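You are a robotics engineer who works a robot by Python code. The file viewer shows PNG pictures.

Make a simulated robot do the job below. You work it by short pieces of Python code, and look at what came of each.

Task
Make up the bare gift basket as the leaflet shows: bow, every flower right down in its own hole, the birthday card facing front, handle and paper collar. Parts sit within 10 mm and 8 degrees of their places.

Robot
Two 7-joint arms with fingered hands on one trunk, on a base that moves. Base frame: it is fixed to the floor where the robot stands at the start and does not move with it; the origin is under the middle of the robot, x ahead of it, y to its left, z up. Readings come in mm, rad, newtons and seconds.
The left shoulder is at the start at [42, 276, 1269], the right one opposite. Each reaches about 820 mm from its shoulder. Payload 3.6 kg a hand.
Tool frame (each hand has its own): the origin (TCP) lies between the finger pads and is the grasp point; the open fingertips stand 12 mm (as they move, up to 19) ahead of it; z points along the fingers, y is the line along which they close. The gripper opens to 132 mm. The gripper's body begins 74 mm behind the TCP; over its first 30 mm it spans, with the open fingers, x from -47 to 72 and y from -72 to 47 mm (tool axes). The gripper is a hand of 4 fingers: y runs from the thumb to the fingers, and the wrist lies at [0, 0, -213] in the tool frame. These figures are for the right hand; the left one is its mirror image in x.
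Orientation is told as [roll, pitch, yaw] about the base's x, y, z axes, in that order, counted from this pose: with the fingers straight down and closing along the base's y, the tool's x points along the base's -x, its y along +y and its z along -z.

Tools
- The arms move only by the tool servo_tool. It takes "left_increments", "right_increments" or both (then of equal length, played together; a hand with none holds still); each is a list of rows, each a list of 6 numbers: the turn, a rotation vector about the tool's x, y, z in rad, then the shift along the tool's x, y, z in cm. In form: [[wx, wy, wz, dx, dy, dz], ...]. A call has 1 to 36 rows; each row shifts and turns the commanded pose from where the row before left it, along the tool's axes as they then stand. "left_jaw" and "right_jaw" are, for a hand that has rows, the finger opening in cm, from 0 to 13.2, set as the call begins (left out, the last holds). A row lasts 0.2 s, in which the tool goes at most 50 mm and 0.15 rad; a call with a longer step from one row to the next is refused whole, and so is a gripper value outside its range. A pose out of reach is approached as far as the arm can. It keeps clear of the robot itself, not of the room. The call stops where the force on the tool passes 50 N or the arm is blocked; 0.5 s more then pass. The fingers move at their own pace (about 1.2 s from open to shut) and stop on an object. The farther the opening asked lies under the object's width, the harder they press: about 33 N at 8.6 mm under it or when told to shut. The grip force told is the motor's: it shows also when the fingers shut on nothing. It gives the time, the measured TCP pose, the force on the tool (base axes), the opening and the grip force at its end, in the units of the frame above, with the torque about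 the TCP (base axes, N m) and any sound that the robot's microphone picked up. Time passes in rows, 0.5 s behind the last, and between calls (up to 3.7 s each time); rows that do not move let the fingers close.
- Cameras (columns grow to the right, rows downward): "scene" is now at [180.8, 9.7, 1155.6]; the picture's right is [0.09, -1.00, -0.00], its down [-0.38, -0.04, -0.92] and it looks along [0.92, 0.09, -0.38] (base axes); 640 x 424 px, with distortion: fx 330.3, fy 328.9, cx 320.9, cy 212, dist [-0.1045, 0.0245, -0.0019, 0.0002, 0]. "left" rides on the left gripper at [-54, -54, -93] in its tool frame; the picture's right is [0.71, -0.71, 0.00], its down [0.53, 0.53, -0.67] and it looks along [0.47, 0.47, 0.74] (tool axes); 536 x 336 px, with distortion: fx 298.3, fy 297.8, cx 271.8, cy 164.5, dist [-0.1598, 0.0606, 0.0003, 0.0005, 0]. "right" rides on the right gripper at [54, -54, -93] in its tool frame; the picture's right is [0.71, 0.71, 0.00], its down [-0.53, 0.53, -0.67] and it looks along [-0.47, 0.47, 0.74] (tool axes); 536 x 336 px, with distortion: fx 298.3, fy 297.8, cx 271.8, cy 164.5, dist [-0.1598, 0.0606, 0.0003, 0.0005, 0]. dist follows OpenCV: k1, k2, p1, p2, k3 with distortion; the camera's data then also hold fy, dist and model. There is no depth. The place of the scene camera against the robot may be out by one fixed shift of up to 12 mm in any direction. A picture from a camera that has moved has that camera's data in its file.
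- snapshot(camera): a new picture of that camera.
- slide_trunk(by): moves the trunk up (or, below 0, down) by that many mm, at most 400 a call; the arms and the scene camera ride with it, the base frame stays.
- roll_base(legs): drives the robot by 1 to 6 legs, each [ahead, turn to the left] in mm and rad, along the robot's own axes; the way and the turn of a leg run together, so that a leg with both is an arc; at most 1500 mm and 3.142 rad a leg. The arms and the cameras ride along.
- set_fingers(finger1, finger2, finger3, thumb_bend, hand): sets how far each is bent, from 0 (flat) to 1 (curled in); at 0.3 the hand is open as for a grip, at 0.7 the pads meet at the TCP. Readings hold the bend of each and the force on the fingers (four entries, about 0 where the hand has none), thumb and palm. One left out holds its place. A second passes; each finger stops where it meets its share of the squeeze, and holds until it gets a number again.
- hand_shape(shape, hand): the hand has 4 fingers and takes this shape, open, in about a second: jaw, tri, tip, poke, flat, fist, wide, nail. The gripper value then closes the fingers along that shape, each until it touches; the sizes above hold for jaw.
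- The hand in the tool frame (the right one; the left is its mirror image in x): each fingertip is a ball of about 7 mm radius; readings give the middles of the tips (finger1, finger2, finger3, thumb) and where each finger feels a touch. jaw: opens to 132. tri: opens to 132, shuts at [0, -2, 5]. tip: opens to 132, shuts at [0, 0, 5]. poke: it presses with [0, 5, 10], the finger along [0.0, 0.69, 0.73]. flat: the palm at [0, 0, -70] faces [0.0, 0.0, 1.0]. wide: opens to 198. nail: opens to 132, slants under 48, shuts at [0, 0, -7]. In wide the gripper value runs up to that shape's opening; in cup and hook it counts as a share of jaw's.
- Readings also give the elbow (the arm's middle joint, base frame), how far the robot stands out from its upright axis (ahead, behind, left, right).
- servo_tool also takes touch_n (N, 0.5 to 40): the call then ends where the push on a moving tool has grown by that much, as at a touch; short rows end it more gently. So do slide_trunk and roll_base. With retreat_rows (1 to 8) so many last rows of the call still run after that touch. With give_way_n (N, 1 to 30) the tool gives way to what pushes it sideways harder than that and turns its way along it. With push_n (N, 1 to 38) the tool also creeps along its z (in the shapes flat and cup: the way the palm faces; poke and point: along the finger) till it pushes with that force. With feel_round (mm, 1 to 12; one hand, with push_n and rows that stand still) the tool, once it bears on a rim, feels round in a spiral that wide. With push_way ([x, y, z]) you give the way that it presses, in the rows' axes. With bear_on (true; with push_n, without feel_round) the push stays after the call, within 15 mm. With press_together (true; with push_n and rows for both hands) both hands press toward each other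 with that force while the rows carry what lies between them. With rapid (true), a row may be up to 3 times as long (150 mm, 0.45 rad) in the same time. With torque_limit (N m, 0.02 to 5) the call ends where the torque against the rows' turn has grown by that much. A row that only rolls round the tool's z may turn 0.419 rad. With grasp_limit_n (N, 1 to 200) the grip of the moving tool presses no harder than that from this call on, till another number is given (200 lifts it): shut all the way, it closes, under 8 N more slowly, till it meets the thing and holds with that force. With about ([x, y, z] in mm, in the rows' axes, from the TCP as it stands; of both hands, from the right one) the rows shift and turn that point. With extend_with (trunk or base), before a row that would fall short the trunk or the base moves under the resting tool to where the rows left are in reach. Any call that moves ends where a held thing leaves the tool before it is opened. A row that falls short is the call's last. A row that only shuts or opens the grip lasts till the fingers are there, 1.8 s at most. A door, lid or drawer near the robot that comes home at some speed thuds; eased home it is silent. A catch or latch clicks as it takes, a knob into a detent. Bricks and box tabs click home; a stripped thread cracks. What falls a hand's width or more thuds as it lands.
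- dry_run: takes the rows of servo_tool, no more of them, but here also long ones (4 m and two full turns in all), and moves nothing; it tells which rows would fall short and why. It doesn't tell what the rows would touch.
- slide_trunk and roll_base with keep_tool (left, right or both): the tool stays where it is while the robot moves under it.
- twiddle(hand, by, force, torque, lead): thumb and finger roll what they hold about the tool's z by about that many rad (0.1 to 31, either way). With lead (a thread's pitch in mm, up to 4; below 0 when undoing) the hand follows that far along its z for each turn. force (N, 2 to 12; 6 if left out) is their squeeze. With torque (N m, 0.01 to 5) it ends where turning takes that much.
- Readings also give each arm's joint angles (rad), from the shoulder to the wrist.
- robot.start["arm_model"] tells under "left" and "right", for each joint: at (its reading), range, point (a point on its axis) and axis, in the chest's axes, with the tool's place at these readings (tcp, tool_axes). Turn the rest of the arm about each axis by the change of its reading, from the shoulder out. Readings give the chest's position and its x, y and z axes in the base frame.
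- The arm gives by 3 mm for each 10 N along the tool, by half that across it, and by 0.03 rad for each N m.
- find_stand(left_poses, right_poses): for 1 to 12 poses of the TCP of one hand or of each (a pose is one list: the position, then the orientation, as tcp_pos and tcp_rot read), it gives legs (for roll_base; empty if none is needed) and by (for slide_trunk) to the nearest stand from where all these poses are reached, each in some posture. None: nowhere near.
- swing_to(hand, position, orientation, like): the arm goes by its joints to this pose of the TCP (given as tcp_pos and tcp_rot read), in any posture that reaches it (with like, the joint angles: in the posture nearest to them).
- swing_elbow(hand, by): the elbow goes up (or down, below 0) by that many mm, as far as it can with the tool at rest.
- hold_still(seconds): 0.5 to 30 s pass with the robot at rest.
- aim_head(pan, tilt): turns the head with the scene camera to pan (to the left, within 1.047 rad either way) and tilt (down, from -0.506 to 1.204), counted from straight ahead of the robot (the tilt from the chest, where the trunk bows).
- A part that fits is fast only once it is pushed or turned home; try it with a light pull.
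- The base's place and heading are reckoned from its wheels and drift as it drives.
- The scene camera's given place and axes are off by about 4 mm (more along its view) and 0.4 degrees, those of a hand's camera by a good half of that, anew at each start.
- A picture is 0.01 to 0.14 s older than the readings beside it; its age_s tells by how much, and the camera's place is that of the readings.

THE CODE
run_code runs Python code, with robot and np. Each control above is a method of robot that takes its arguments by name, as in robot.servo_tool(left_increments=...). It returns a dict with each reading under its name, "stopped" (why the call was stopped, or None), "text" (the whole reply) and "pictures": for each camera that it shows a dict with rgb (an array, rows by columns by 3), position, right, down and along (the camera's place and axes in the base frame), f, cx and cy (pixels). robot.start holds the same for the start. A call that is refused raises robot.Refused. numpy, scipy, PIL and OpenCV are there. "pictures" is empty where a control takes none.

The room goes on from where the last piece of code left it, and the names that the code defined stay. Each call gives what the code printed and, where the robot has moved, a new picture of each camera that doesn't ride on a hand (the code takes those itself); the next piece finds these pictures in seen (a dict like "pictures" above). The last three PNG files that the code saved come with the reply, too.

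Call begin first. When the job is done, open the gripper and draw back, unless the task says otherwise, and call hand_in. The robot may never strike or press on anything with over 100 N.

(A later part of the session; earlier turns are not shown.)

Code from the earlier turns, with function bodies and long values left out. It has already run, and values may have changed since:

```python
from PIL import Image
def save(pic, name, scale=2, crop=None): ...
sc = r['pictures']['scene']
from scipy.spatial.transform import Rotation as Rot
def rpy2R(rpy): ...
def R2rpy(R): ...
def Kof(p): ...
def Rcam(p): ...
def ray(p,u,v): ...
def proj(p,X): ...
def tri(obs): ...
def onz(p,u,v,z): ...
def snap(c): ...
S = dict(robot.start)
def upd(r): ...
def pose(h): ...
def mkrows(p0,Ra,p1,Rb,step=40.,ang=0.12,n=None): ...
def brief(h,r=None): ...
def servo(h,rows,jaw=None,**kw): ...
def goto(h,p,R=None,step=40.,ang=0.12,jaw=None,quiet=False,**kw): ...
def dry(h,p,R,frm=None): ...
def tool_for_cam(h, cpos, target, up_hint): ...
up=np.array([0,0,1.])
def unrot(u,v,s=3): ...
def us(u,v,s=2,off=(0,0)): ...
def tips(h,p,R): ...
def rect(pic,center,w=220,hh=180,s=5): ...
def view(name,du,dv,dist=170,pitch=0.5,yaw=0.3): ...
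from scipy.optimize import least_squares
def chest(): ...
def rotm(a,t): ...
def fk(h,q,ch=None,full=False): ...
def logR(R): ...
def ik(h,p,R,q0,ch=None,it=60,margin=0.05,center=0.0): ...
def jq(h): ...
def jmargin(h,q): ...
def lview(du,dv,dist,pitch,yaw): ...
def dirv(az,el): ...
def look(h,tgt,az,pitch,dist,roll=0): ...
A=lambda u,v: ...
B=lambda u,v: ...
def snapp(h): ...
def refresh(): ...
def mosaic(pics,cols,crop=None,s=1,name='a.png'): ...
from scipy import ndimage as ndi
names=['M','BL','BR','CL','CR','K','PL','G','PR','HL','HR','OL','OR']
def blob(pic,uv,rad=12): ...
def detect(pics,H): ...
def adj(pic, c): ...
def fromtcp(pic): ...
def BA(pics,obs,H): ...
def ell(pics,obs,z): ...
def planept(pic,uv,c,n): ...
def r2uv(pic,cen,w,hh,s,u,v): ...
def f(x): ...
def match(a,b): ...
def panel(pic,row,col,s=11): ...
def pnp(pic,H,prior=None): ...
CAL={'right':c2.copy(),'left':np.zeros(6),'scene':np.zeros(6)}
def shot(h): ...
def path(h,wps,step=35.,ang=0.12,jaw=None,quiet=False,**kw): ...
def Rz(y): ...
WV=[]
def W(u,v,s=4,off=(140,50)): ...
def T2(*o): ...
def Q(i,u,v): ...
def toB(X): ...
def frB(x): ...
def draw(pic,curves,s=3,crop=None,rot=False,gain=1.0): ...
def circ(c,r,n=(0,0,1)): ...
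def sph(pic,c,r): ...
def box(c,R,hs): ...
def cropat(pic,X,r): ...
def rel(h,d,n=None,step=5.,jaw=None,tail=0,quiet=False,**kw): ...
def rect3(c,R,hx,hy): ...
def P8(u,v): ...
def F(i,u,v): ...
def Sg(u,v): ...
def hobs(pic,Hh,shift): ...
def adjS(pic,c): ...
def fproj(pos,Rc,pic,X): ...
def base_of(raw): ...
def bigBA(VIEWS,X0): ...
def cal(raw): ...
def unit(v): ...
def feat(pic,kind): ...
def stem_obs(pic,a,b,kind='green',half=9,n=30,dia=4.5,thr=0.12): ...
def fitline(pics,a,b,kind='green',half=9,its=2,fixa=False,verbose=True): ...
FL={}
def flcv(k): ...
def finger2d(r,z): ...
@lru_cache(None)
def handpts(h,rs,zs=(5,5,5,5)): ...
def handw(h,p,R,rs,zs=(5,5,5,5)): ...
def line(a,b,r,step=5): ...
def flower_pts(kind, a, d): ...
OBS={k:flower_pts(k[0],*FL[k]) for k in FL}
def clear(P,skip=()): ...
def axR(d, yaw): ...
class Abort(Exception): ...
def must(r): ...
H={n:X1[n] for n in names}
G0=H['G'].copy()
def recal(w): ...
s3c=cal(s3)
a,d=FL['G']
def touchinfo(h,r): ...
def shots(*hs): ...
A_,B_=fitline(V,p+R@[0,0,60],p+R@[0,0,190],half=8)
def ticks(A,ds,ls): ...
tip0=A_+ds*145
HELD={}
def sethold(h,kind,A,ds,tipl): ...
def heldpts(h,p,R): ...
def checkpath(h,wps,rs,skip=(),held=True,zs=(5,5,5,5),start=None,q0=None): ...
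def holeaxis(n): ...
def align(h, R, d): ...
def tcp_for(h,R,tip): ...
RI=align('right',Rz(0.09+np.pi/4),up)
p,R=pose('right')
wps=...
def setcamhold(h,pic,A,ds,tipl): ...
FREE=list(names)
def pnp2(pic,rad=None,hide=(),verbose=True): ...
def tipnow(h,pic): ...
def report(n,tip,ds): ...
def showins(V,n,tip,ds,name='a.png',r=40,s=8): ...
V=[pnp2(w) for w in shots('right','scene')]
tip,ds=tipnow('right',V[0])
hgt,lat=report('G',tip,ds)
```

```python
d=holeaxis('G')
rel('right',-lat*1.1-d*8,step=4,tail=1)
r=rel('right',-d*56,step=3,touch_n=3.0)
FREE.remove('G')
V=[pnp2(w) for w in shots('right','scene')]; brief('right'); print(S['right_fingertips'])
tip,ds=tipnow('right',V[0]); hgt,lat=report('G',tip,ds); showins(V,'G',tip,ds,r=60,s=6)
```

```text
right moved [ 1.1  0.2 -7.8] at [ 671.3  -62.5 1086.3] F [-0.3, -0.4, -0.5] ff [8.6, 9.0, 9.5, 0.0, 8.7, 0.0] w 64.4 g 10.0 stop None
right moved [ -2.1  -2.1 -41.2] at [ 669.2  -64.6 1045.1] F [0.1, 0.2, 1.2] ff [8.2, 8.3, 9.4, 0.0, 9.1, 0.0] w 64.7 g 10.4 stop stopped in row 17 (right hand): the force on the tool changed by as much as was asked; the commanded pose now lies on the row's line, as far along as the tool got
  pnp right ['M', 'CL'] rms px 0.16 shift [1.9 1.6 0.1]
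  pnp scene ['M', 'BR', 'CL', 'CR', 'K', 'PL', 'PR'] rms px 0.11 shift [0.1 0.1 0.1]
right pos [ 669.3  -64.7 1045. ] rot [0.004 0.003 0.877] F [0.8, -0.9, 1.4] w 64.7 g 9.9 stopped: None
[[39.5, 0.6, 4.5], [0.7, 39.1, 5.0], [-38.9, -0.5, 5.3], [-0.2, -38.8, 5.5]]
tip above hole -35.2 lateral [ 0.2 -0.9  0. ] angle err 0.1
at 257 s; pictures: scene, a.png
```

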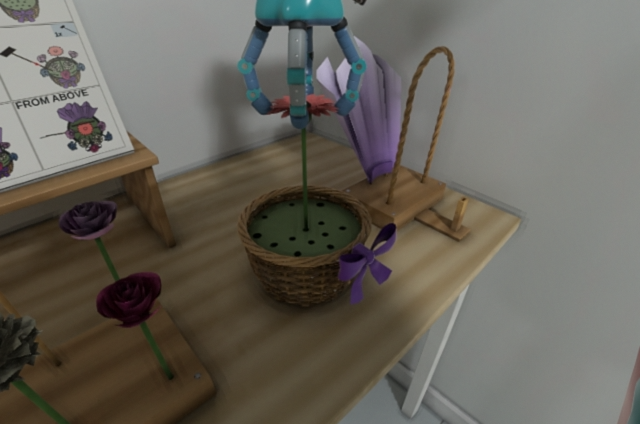

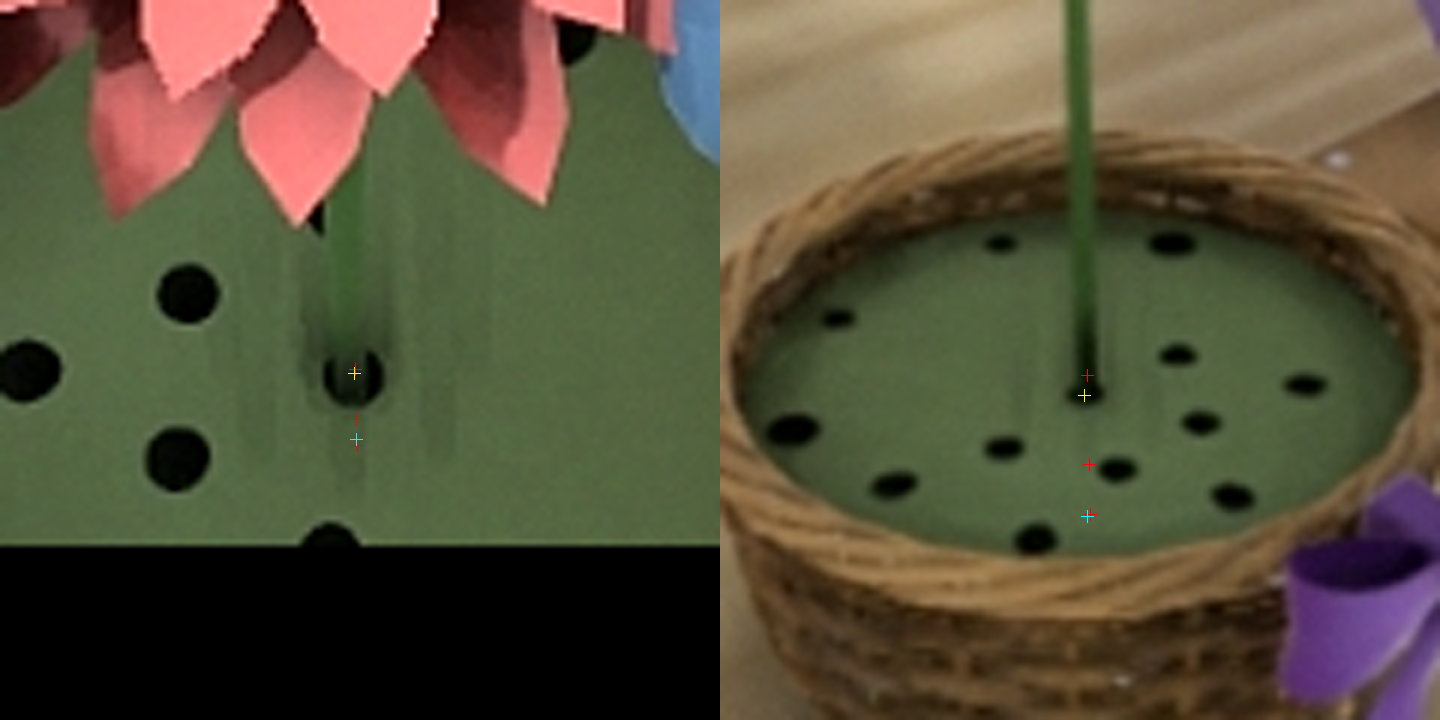

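```python
r=rel('right',-d*15,step=1.0,touch_n=8.0)
V2=[pnp2(w) for w in shots('right','scene')]; brief('right'); print(S['right_fingertips'])
tip,ds=tipnow('right',V2[0]); hgt,lat=report('G',tip,ds)
mosaic([V[0],V2[0]],2,(150,0,400,230),3,'a.png')
```

```text
right moved [ 0.1  0.6 -0.2] at [ 669.4  -64.1 1044.8] F [0.3, -0.3, 3.7] ff [8.9, 9.0, 9.4, 0.0, 9.8, 0.1] w 64.8 g 10.1 stop stopped in row 6 (right hand): the force on the tool changed by as much as was asked; the commanded pose now lies on the row's line, as far along as the tool got
  pnp right ['M', 'CL'] rms px 0.15 shift [ 2.   1.4 -0.1]
  pnp scene ['M', 'BR', 'CL', 'CR', 'K', 'PL', 'PR'] rms px 0.11 shift [0.  0.2 0.2]
right pos [ 669.5  -64.2 1044.8] rot [0.004 0.003 0.877] F [-0.8, -1.0, 3.8] w 64.7 g 9.5 stopped: None
[[39.5, 0.6, 4.5], [0.7, 39.1, 5.0], [-38.9, -0.5, 5.3], [-0.2, -38.8, 5.5]]
tip above hole -35.1 lateral [ 0.6 -0.5  0. ] angle err 0.1
at 259 s; pictures: scene, a.png
```

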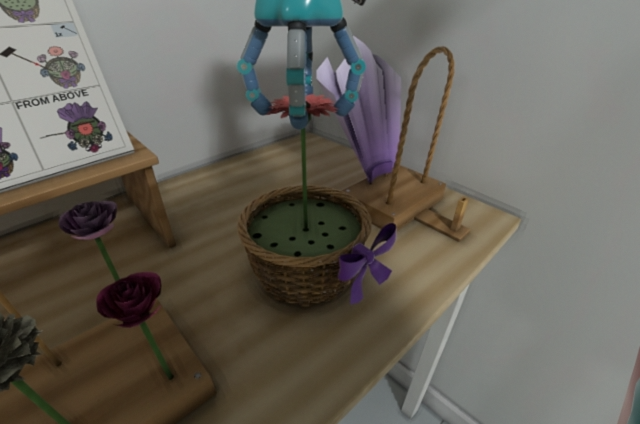

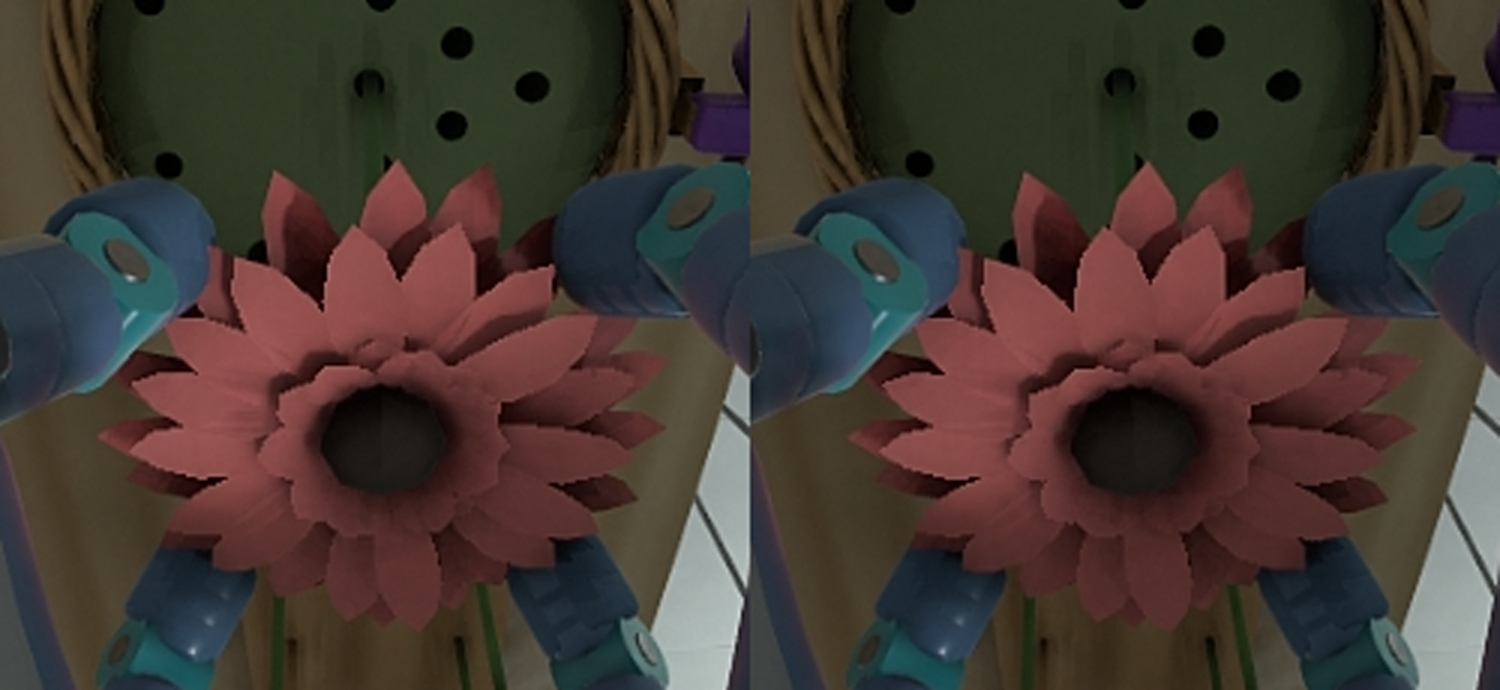

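```python
def release(h,jaw,d,lift=50):
    servo(h,[[0]*6]*10,jaw); print('released w',S[h+'_width'],'ff',S[h+'_finger forces'])
    HELD.pop(h,None)
    return must(rel(h,d*lift,step=5,touch_n=None) if False else rel(h,d*lift,step=5))
rel('right',d*0.8,step=1)
release('right',9.6,d,45)
V=[pnp2(w) for w in shots('right','scene')]
A_,B_=fitline(V,H['G']+d*30,H['G']+d*135,half=7); print(A_-H['G'],unit(B_-A_))
PLACED={}; PLACED['G']=(H['G']-d*35,d); OBS['pG']=flower_pts('G',H['G']+d*(30.5-35),d)
p,R=look('left',[669,326,985],5.45,0.35,320)
for k,yaw in [('P1',0.09+np.pi/4),('P1',0.09),('P1',0.09+3*np.pi/4)]:
    a,dd=FL[k]; print(yaw,[clear(handw('right',a+dd*l,axR(dd,yaw),(38,)*4),[k]) for l in (150,120)])
```

```text
right moved [-0.6  0.1  0. ] at [ 668.9  -64.1 1044.8] F [0.2, -0.6, 2.7] ff [8.6, 8.7, 9.4, 0.1, 9.6, 0.0] w 64.8 g 9.6 stop None
released w 90.8 ff [0.1, 0.0, 0.0, 0.0, 0.0, 0.1]
right moved [ 2.   0.1 44.9] at [ 671.7  -64.  1089.9] F [0.9, 0.5, -0.3] ff [0.1, 0.0, 0.1, 0.1, 0.1, 0.0] w 90.8 g 0.1 stop None
  pnp right ['OL'] rms px 0.04 shift [0.4 2.2 1.1]
  pnp scene ['M', 'BR', 'CL', 'CR', 'K', 'PL', 'PR'] rms px 0.1 shift [0.2 0.1 0.1]
  n [3, 30] rms 0.08
[-0.149  1.585 30.002] [ 0.057 -0.     0.998]
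0.8753981633974482 [(3.6, 'K'), (3.5, 'K')]
0.09 [(-6.8, 'K'), (0.8, 'K')]
2.4461944901923447 [(3.6, 'K'), (3.5, 'K')]
at 269 s; pictures: scene
```

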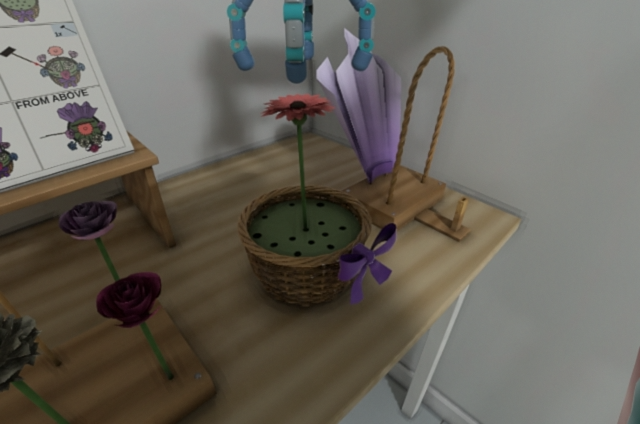

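```python
scc=cal(sc)
hl=onz(s3c,*us(955,440),835); hr=onz(s3c,*us(1033,404),835); print(hl,hr,onz(cal(WV[2]['raw']),*W(342,302),835),tri([(s3c,*us(1033,404)),(cal(WV[2]['raw']),*W(342,302))]))
ht,e=tri([(scc,*A(975,148)),(s3c,*B(1122,130))]); print(ht,e)
OBS['handle']=np.vstack([line(hl,hl+[-10,0,195],6),line(hr,hr+[-10,0,195],6),line(hl+[-10,0,195],ht+[0,35,-12],8),line(hr+[-10,0,195],ht+[0,-35,-12],8),line(ht+[0,35,-8],ht+[0,-35,-8],8)])
Image.fromarray(draw(V[1],[(sph(V[1],x[:3],x[3]),(255,0,0)) for x in np.vstack([OBS['handle'][::3],OBS['collar'][::4]])],3,(240,10,540,260))).save('a.png')
def scan(h,n,kind,lgrip,rs,yaws,depth):
    d=holeaxis(n)
    for yaw in yaws:
        R=axR(d,yaw); cs=[]; q=jq(h)
        for l in (lgrip+30.5-depth, lgrip+30.5-depth+25, lgrip+30.5+15):
            p=H[n]+d*l; cs.append(clear(handw(h,p,R,rs)))
        best=None
        for q7 in (-2,0,2):
            q=jq(h).copy(); q[6]=q7; qq,e1,e2=ik(h,p,R,q)
            if best is None or e1+300*e2<best[1]-0.5: best=(qq,e1+300*e2)
        print(round(yaw,2),cs,best[0].round(2),round(best[1],1))
scan('right','PR','P',145,(40,)*4,0.09+np.arange(8)*np.pi/4,41)
```

```text
[ 691.994 -254.217  835.   ] [ 705.165 -365.882  835.   ] [ 702.97  -362.702  835.   ] (array([ 703.007, -362.718,  836.007]), [0.9, 0.9])
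[ 687.341 -322.078 1076.824] [0.7, 0.7]
0.09 [(-10.9, 'pG'), (0.3, 'pG'), (22.7, 'pG')] [ 1.57  1.63 -1.8   1.86 -0.97  1.01  1.86] 0.0
0.88 [(-7.1, 'handle'), (-0.6, 'handle'), (21.0, 'handle')] [ 1.49  1.63 -1.7   1.87 -0.99  1.03  1.09] 0.0
1.66 [(-10.9, 'pG'), (0.3, 'pG'), (22.7, 'pG')] [ 1.62  1.62 -1.86  1.86 -0.96  1.    0.28] 0.0
2.45 [(10.5, 'pG'), (14.6, 'pG'), (31.2, 'pG')] [ 1.53  1.63 -1.75  1.86 -0.98  1.02 -0.49] 0.0
3.23 [(-10.9, 'pG'), (0.3, 'pG'), (22.7, 'pG')] [ 1.46  1.63 -1.66  1.87 -1.    1.04 -1.26] 0.0
4.02 [(10.5, 'pG'), (14.6, 'pG'), (31.2, 'pG')] [ 1.41  1.63 -1.6   1.87 -1.02  1.06 -2.03] 0.0
4.8 [(-10.9, 'pG'), (0.3, 'pG'), (22.7, 'pG')] [ 1.38  1.63 -1.56  1.87 -1.02  1.06 -2.81] 0.0
5.59 [(10.5, 'pG'), (14.6, 'pG'), (31.2, 'pG')] [ 1.46  1.63 -1.66  1.87 -1.    1.04  2.67] 0.0
at 269 s; pictures: a.png
```

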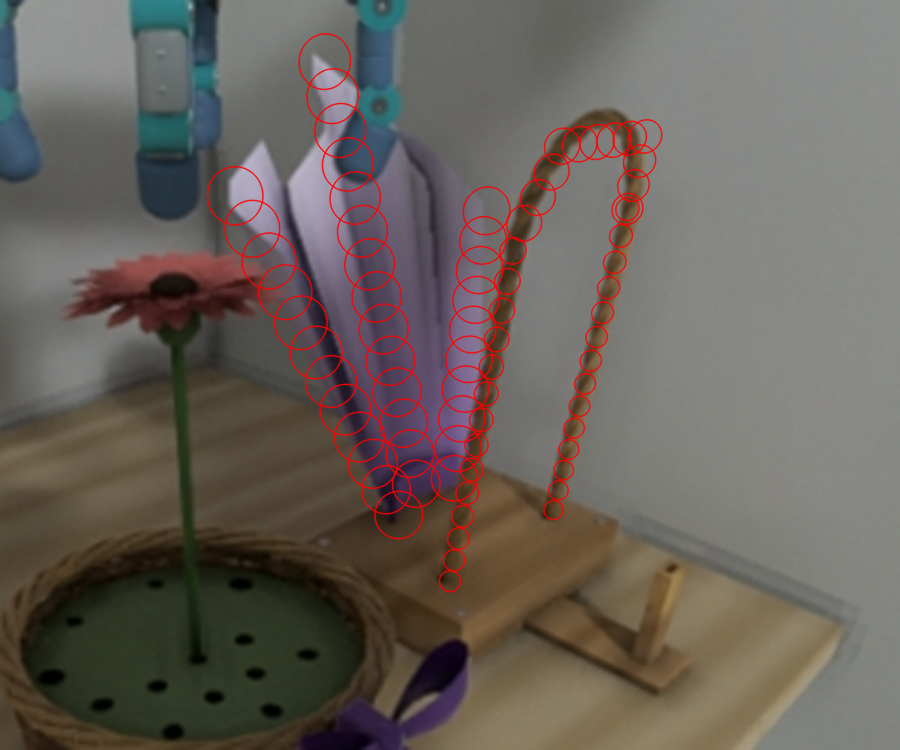

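```python
k='P1'; a,dd=FL[k]; dg=unit(dd+0.5*up+[0,-0.02,0]); Rg=axR(dg,2.45); pg=a+unit(dd+0.3*up)*146
p,R=pose('right')
wps=[([672,-64,1130],Rz(1.6)),([680,100,1130],Rg),(pg+dg*110,Rg),(pg+dg*30,Rg)]
res=checkpath('right',wps+[(pg,Rg)],(40,)*4,skip=[k]); assert min(r[0] for r in res)>2
must(path('right',wps[:3],jaw=6.6,step=25)); must(path('right',wps[3:],step=12))
upd(robot.aim_head(pan=-0.1,tilt=0.5))
V=shots('right','scene'); p,R=pose('right')
A_,B_=fitline(V,a+dd*10,a+dd*110,half=7); ds=unit(B_-A_); print(R.T@(A_+ds*136-p),ds)
mosaic([draw(V[0],[],2,(100,0,440,300),gain=1.3),draw(V[1],[],2,(170,20,510,320),gain=1.3)],2,None,1,'a.png')
```

```text
[ 672.  -64. 1130.] (34.9, 'pG') ikerr 0.0 jm 0.54 q [ 1.69  1.31 -1.5   1.95 -1.28  1.46  1.02] wrist [ 672.  -64. 1343.]
   [ 680.  100. 1130.] (68.5, 'pG') ikerr 0.0 jm 0.54 q [ 1.74  0.84 -1.43  1.76 -1.32  1.47  0.46] wrist [ 674.   97. 1343.]
   [ 685.  156. 1092.] (25.2, 'K') ikerr 0.0 jm 0.55 q [ 1.72  0.65 -1.46  1.62 -1.37  1.41  0.51] wrist [ 679.  154. 1305.]
   [ 687.  157. 1012.] (20.2, 'K') ikerr 0.0 jm 0.61 q [ 1.6   0.59 -1.55  1.61 -1.49  1.3   0.53] wrist [ 681.  155. 1225.]
   [688. 158. 982.] (5.3, 'K') ikerr 0.0 jm 0.73 q [ 1.56  0.56 -1.58  1.58 -1.54  1.25  0.53] wrist [ 682.  155. 1195.]
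right at [ 684.3  157.3 1094.5] err [-0.6  1.   2.4] angerr 0.19 F [-0.4, -0.5, 0.9] w 66.7 stop None q [ 1.73  0.65 -1.46  1.63 -1.37  1.41  0.52]
right at [ 687.4  157.9 1013. ] err [0.3 0.6 0.9] angerr 0.19 F [1.2, 0.3, -0.8] w 66.7 stop None q [ 1.6   0.6  -1.54  1.62 -1.5   1.3   0.54]
  n [28, 17] rms 0.19
[-1.195  1.328 28.595] [-0.066 -0.002  0.998]
at 277 s; pictures: scene, a.png
```

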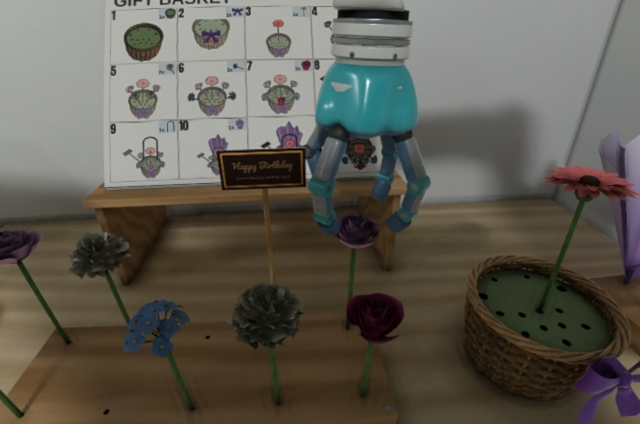

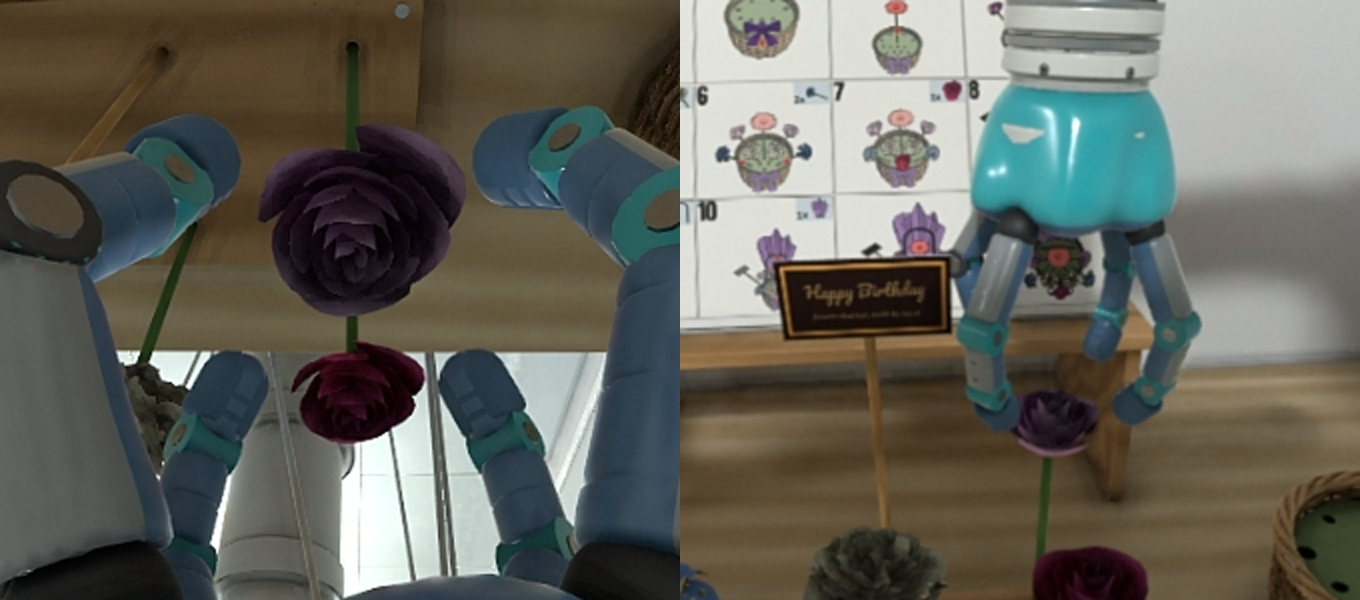

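```python
p,R=pose('right')
must(rel('right',(pg-p)*[0.5,0.5,1],step=4,touch_n=2.5))
r=servo('right',[[0]*6]*10,0.0,grasp_limit_n=8); brief('right'); print(S['right_fingertips'],S['right_finger forces'],touchinfo('right',r))
V=shots('right','scene')
mosaic([draw(V[0],[],2,(100,0,440,300),gain=1.3),draw(V[1],[],4,(270,150,440,300),gain=1.3)],2,None,1,'a.png')
```

```text
right moved [  2.9   1.  -28.1] at [689.3 158.5 982.5] F [0.6, 0.1, -0.1] ff [0.1, 0.0, 0.0, 0.1, 0.0, 0.0] w 66.7 g 0.0 stop None
right pos [689.2 158.6 982.6] rot [-0.03   0.013  2.448] F [0.6, 0.5, 0.0] w 48.7 g 8.4 stopped: None
[[30.7, 0.0, 4.8], [0.0, 29.0, 5.1], [-29.1, -0.1, 5.0], [0.0, -30.3, 4.9]] [6.3, 6.4, 6.6, 0.1, 6.3, 0.2] ['right_touch: [[25.6, 1.5, 3.7], [1.1, 25.2, 4.1], [-24.7, -0.4, 4.2], [-1.0, -25.7, 4.0]]']
at 283 s; pictures: scene, a.png
```

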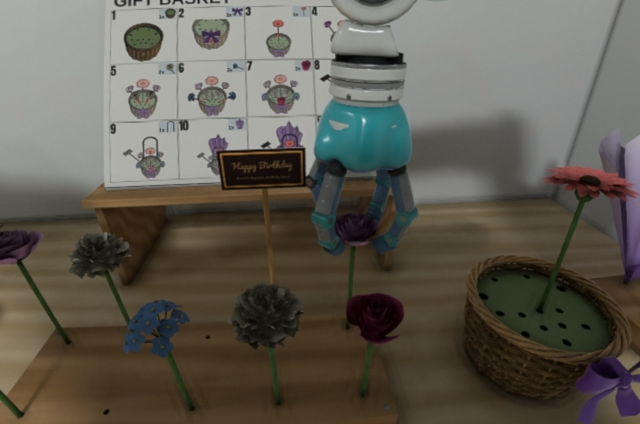

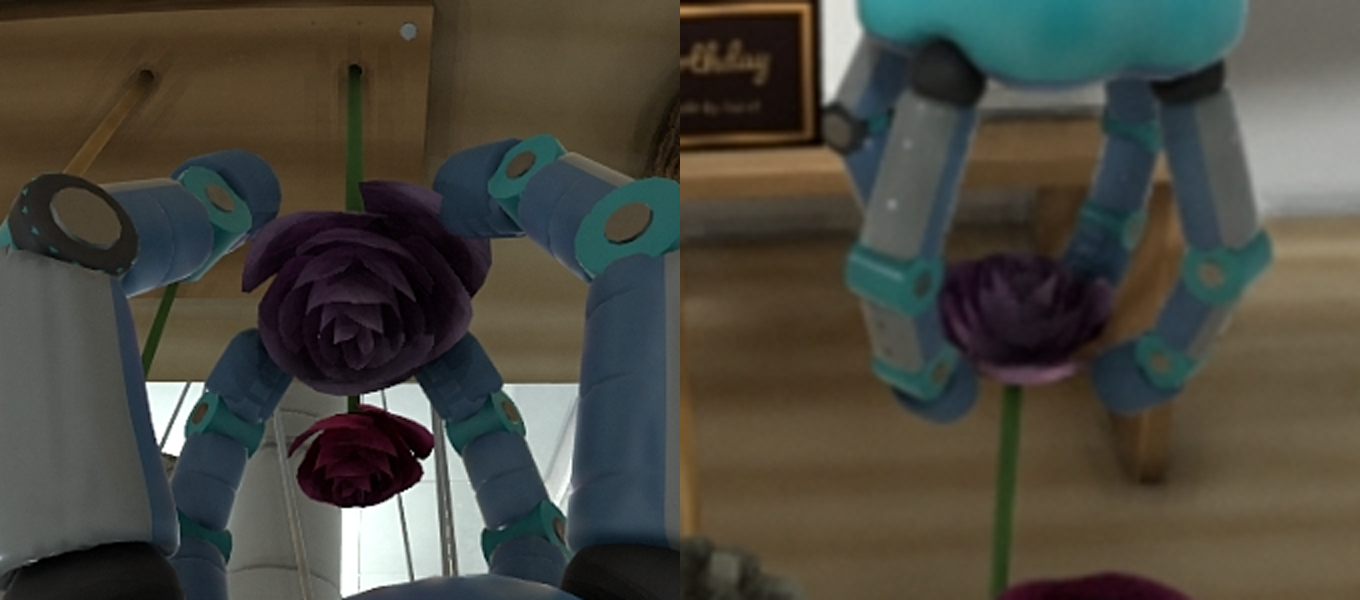

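```python
def tipfind(pic,A,ds,l0,l1,kind='green'):
    ls=np.arange(l0,l1,0.25); uv=proj(pic,A+ls[:,None]*ds); f=feat(pic,kind)
    pr=ndi.map_coordinates(f,[uv[:,1],uv[:,0]],order=1); hi=np.median(pr[:24]); lo=np.median(pr[-16:])
    if hi-lo<0.15: return None
    idx=np.where(pr>lo+0.35*(hi-lo))[0]; return float(ls[idx[-1]])
def measure(h,kind,cams,Lnom,l0=45,kf='green'):
    V=shots(*cams); p,R=pose(h)
    A_,B_=fitline(V,p+R@[0,0,l0],p+R@[0,0,Lnom-12],kind=kf,half=9,its=3); ds=unit(B_-A_)
    print('  line in tool',(R.T@(A_-p)).round(1),(R.T@(B_-p)).round(1),'at grip',(R.T@(A_-ds*(l0-5)-p)).round(1))
    tl=[tipfind(w,A_,ds,Lnom-l0-22,Lnom-l0+16,kf) for w in V]; print('  tip z',[None if t is None else round(t+l0,1) for t in tl],'nominal',round(Lnom,1))
    mosaic([draw(w,ticks(A_,ds,[Lnom-l0-60,Lnom-l0-20,Lnom-l0]),6,cropat(w,A_+ds*(Lnom-l0-20),45),gain=1.3,rot='hand' in w) for w in V],len(V),None,1,'a.png')
    return V,A_,ds
p,R=pose('right'); Lnom=(p-a)@dd+30.5
must(rel('right',dg*15,step=3,tail=1)); must(rel('right',dg*45,step=5,tail=1)); del OBS[k]
V,A_,ds=measure('right','P',('right','left','scene'),Lnom)
```

```text
right moved [-2.2 -0.9 13.4] at [687.  157.7 996. ] F [-0.5, -1.0, -0.3] ff [6.4, 6.4, 6.6, 0.0, 6.4, 0.1] w 48.7 g 8.2 stop None
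right moved [-1.3 -1.5 45.9] at [ 685.7  156.2 1041.9] F [-0.4, 0.2, -2.0] ff [6.3, 6.5, 6.7, 0.0, 6.3, 0.0] w 48.7 g 8.1 stop None
  n [30, 29, 26] rms 0.33
  line in tool [-0.7  1.5 45. ] [  0.2   3.6 164.9] at grip [-1.   0.9  5. ]
  tip z [186.9, 180.9, None] nominal 176.9
at 287 s; pictures: scene, a.png
```

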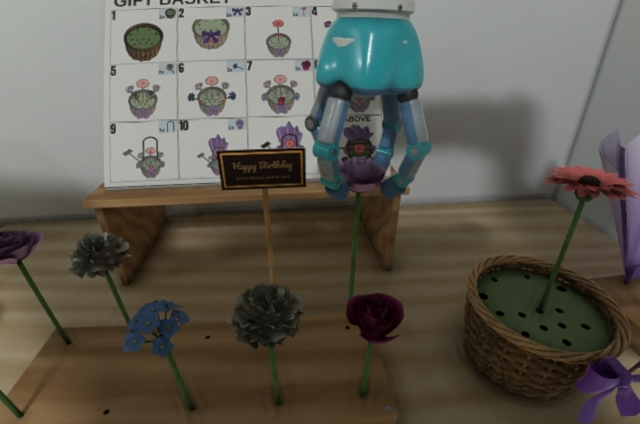

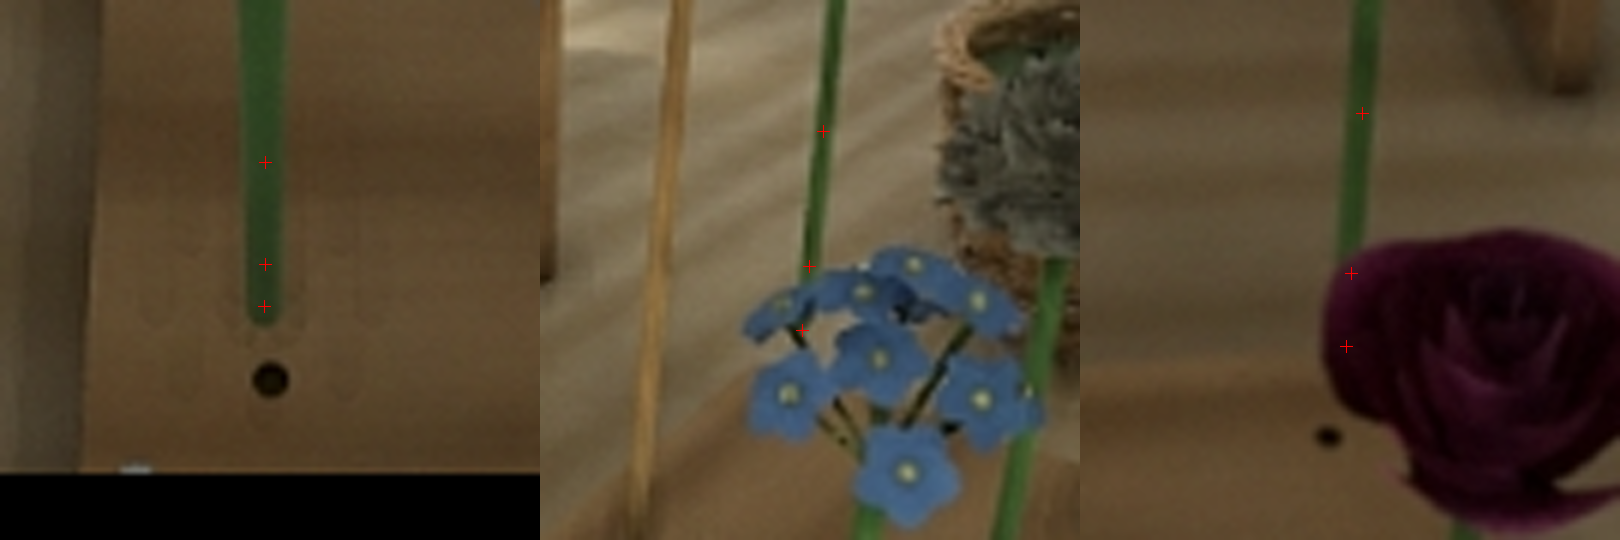

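```python
must(rel('right',[0,-25,95],step=12,tail=1))
V,A_,ds=measure('right','P',('right','left','scene'),Lnom)
```

```text
right moved [ -0.3 -24.2  94.6] at [ 686.6  132.6 1137.1] F [0.6, 0.1, -0.4] ff [6.3, 6.4, 6.7, 0.0, 6.3, 0.0] w 48.7 g 7.8 stop None
  n [30, 27, 30] rms 0.34
  line in tool [-0.4  1.9 45. ] [  0.3   3.9 164.9] at grip [-0.6  1.3  5. ]
  tip z [186.7, 175.2, 173.4] nominal 176.9
at 290 s; pictures: scene, a.png
```

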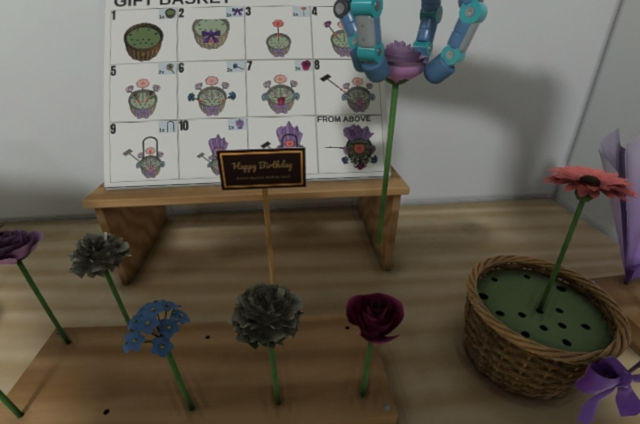

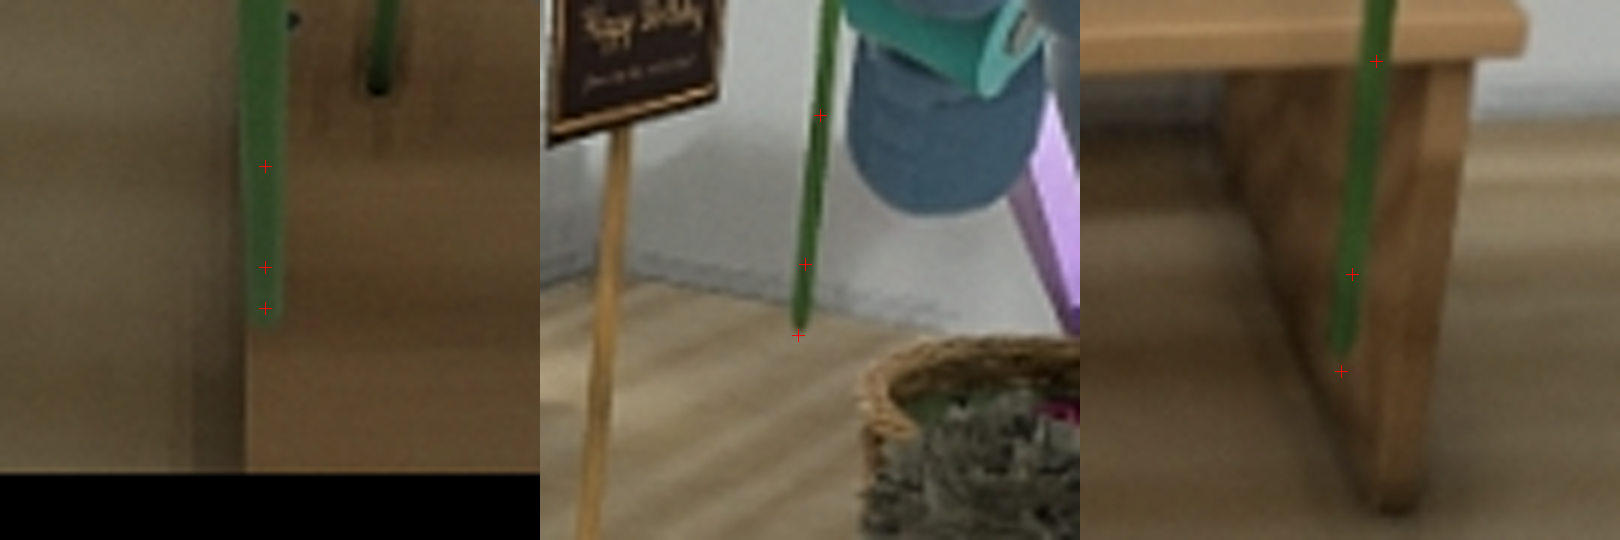

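```python
def inhand(h,kind,pic,L,A_,ds,kf='green',l0=45,extra=2.7):
    # axis from the hand's own camera: lateral from the stem's image, depth from the tip's end and the grip centre
    raw=pic['raw']; w=adj(fromtcp(raw),CAL[h]); p,R=raw['tcp']
    Rc=Rcam(pic); M=Rcam(w)@Rc.T; A_=w['position']+M@(A_-pic['position']); ds=M@ds
    for it in range(2):
        t=tipfind(w,A_,ds,L-l0-20,L-l0+30,kf); end=A_+ds*t
        o=stem_obs(w,A_,A_+ds*(L-l0-8),kf); D_=np.array([ray(w,*uv)[1] for uv in o]); c=w['position']
        nrm=np.linalg.svd(D_)[2][2]
        g=p+R@np.mean(S[h+'_fingertips'],0) if 'grip' not in HELD.get(h,{}) else p+R@HELD[h]['grip']
        off=(g-c)@nrm; g=g-nrm*off; e=unit(end-c); e=unit(e-nrm*(e@nrm))
        tt=(L+extra-(R.T@(c-p))[2])/(R.T@e)[2]; E=c+e*tt; ds=unit(E-g); A_=g+ds*(l0-(R.T@(g-p))[2])
    tip=A_+ds*(L-l0); Rc=Rcam(w)
    HELD[h]=dict(HELD.get(h,{}),kind=kind,tip=R.T@(tip-p),ax=R.T@ds,tipc=Rc.T@(tip-c),axc=Rc.T@ds); print('  in hand: tip',HELD[h]['tip'].round(1),'ax',HELD[h]['ax'],'plane off',round(off,1),'n',len(o))
inhand('right','P',V[0],175.5,A_,ds)
n='PR'; d=holeaxis(n); RI=align('right',axR(d,2.45),d)
pre=tcp_for('right',RI,H[n]+d*15)
wps=[([640,60,1150],Rz(2.45)),([585,-60,1150],Rz(2.45)),(pre+[-55,0,45],RI),(pre+d*25,RI),(pre,RI)]
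res=checkpath('right',wps+[(pre-d*56,RI)],(30,)*4)
```

```text
in hand: tip [  2.5   2.3 175.5] ax [0.011 0.014 1.   ] plane off 0.3 n 30
   [ 640.   60. 1150.] (61.2, 'M') ikerr 0.0 jm 0.51 q [ 1.76  1.   -1.4   1.94 -1.24  1.5   0.51] wrist [ 640.   60. 1363.]
   [ 585.  -60. 1150.] (37.1, 'pG') ikerr 0.0 jm 0.24 q [ 1.7   1.45 -1.38  2.27 -1.21  1.49  0.38] wrist [ 585.  -60. 1363.]
   [ 614. -161. 1099.] (32.8, 'rim') ikerr 0.0 jm 0.24 q [ 1.38  1.83 -1.46  2.07 -0.98  1.13 -0.4 ] wrist [ 613. -247. 1294.]
   [ 669. -171. 1077.] (32.3, 'rim') ikerr 0.0 jm 0.49 q [ 1.35  1.67 -1.48  1.85 -0.98  1.13 -0.49] wrist [ 667. -257. 1272.]
   [ 669. -161. 1054.] (26.0, 'pG') ikerr 0.0 jm 0.65 q [ 1.32  1.64 -1.5   1.86 -1.01  1.07 -0.47] wrist [ 668. -247. 1249.]
   [ 670. -139. 1003.] (12.0, 'pG') ikerr 0.0 jm 0.64 q [ 1.26  1.55 -1.55  1.87 -1.09  0.93 -0.43] wrist [ 668. -225. 1198.]
at 290 s; pictures: none, as the robot has not moved
```

```python
must(path('right',wps[:3],step=25)); must(path('right',wps[3:],step=10))
upd(robot.aim_head(pan=-0.75,tilt=0.6))
def check(h,n,cams=None,**kw):
    V=[pnp2(w) for w in shots(*(cams or (h,'scene')))]
    tip,ds=tipnow(h,V[0]); hgt,lat=report(n,tip,ds); showins(V,n,tip,ds,**kw)
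    for w in V[1:]:
        o=stem_obs(w,tip-ds*8,tip-ds*95,'green' if HELD[h]['kind']!='K' else 'wood',half=6,thr=0.1)
        if len(o)>3:
            D_=np.array([ray(w,*uv)[1] for uv in o]); nn=np.cross(D_,ds); nn/=np.linalg.norm(nn,axis=1)[:,None]; e=((w['position']-tip)*nn).sum(1)
            print('  ',w.get('hand','scene'),'sees stem off by',(np.median(e)*nn.mean(0)).round(1),'first/last',e[:4].mean().round(1),e[-4:].mean().round(1),len(o))
    return V,hgt,lat
V,hgt,lat=check('right',n)
```

```text
right at [ 614.5 -162.4 1100.1] err [ 0.3 -1.3  0.7] angerr 0.22 F [0.5, -0.1, 1.3] w 48.7 stop None q [ 1.32  1.84 -1.39  2.08 -0.99  1.13 -0.4 ]
right at [ 669.5 -160.4 1053.5] err [ 0.3  0.7 -0.9] angerr 0.24 F [0.1, -0.1, -0.3] w 48.7 stop None q [ 1.29  1.64 -1.46  1.86 -1.02  1.08 -0.47]
  pnp right ['M', 'BL', 'BR', 'CL', 'CR', 'PR'] rms px 0.21 shift [1.2 1.  0.5]
  pnp scene ['M', 'BR', 'CL', 'CR', 'K', 'PL', 'PR'] rms px 0.13 shift [ 0.1  0.  -0.1]
tip above hole 14.1 lateral [1.  3.2 1.3] angle err 0.5
   scene sees stem off by [0.1 0.  0. ] first/last 0.9 0.3 30
at 297 s; pictures: scene, a.png
```

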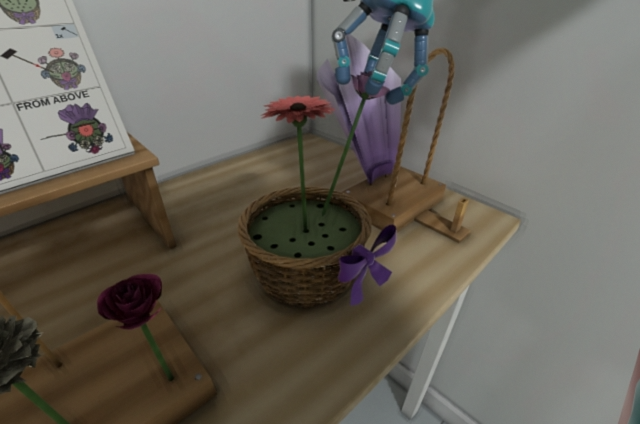

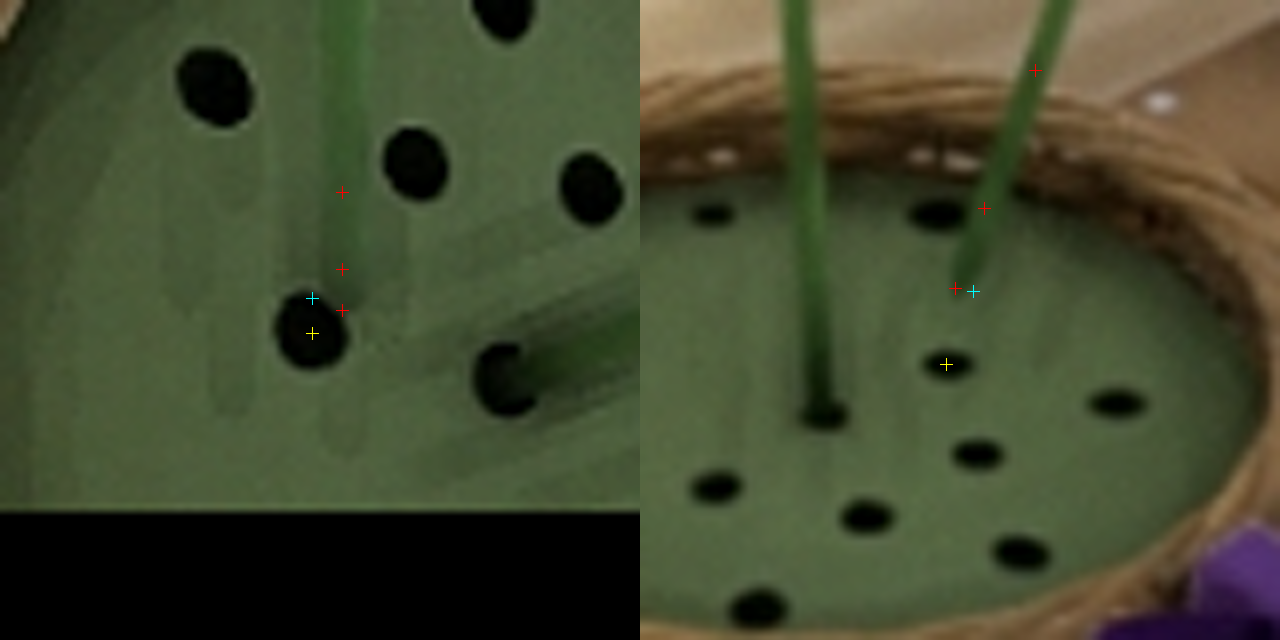

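```python
rel('right',-lat-d*(hgt-6),step=4,tail=1)
V,hgt,lat=check('right',n)
if np.linalg.norm(lat)>0.8: rel('right',-lat,step=2,tail=1)
if np.linalg.norm(lat)<2.5:
    FREE.remove(n)
    r=rel('right',-d*56,step=2.5,touch_n=3.0)
    V,hgt,lat=check('right',n,name='b.png',r=60,s=6); brief('right')
```

```text
right moved [ 0.7 -0.1 -8.4] at [ 669.9 -160.3 1045.1] F [0.1, 0.6, -0.2] ff [6.5, 6.4, 6.6, 0.1, 6.3, 0.0] w 48.7 g 7.9 stop None
  pnp right ['M', 'BL', 'BR', 'CL', 'CR', 'PR'] rms px 0.21 shift [ 0.1  0.9 -0. ]
  pnp scene ['M', 'BR', 'CL', 'CR', 'K', 'PL', 'PR'] rms px 0.16 shift [ 0.2 -0.1 -0. ]
tip above hole 5.8 lateral [-0.2 -0.3 -0.1] angle err 0.6
   scene sees stem off by [0.5 0.4 0.2] first/last 0.4 0.8 30
right moved [ -1.5  16.8 -39.2] at [ 668.5 -143.3 1006. ] F [0.4, -0.2, 1.5] ff [6.9, 6.7, 6.6, 0.1, 6.4, 0.0] w 48.0 g 8.2 stop stopped in row 21 (right hand): the force on the tool changed by as much as was asked; the commanded pose now lies on the row's line, as far along as the tool got
  pnp right ['M', 'BL', 'BR', 'CL', 'CR', 'K', 'PL'] rms px 0.11 shift [ 0.5  1.4 -0.7]
  pnp scene ['M', 'BR', 'CL', 'CR', 'K', 'PL'] rms px 0.1 shift [0.2 0.2 0.1]
tip above hole -37.7 lateral [-1.1  1.2  0.5] angle err 0.7
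   scene sees stem off by [0.2 0.2 0.1] first/last 0.7 0.3 22
right pos [ 668.6 -143.1 1006.1] rot [-0.335 -0.256  2.494] F [0.3, -0.8, 0.2] w 48.0 g 7.8 stopped: None
at 304 s; pictures: scene, a.png, b.png
```

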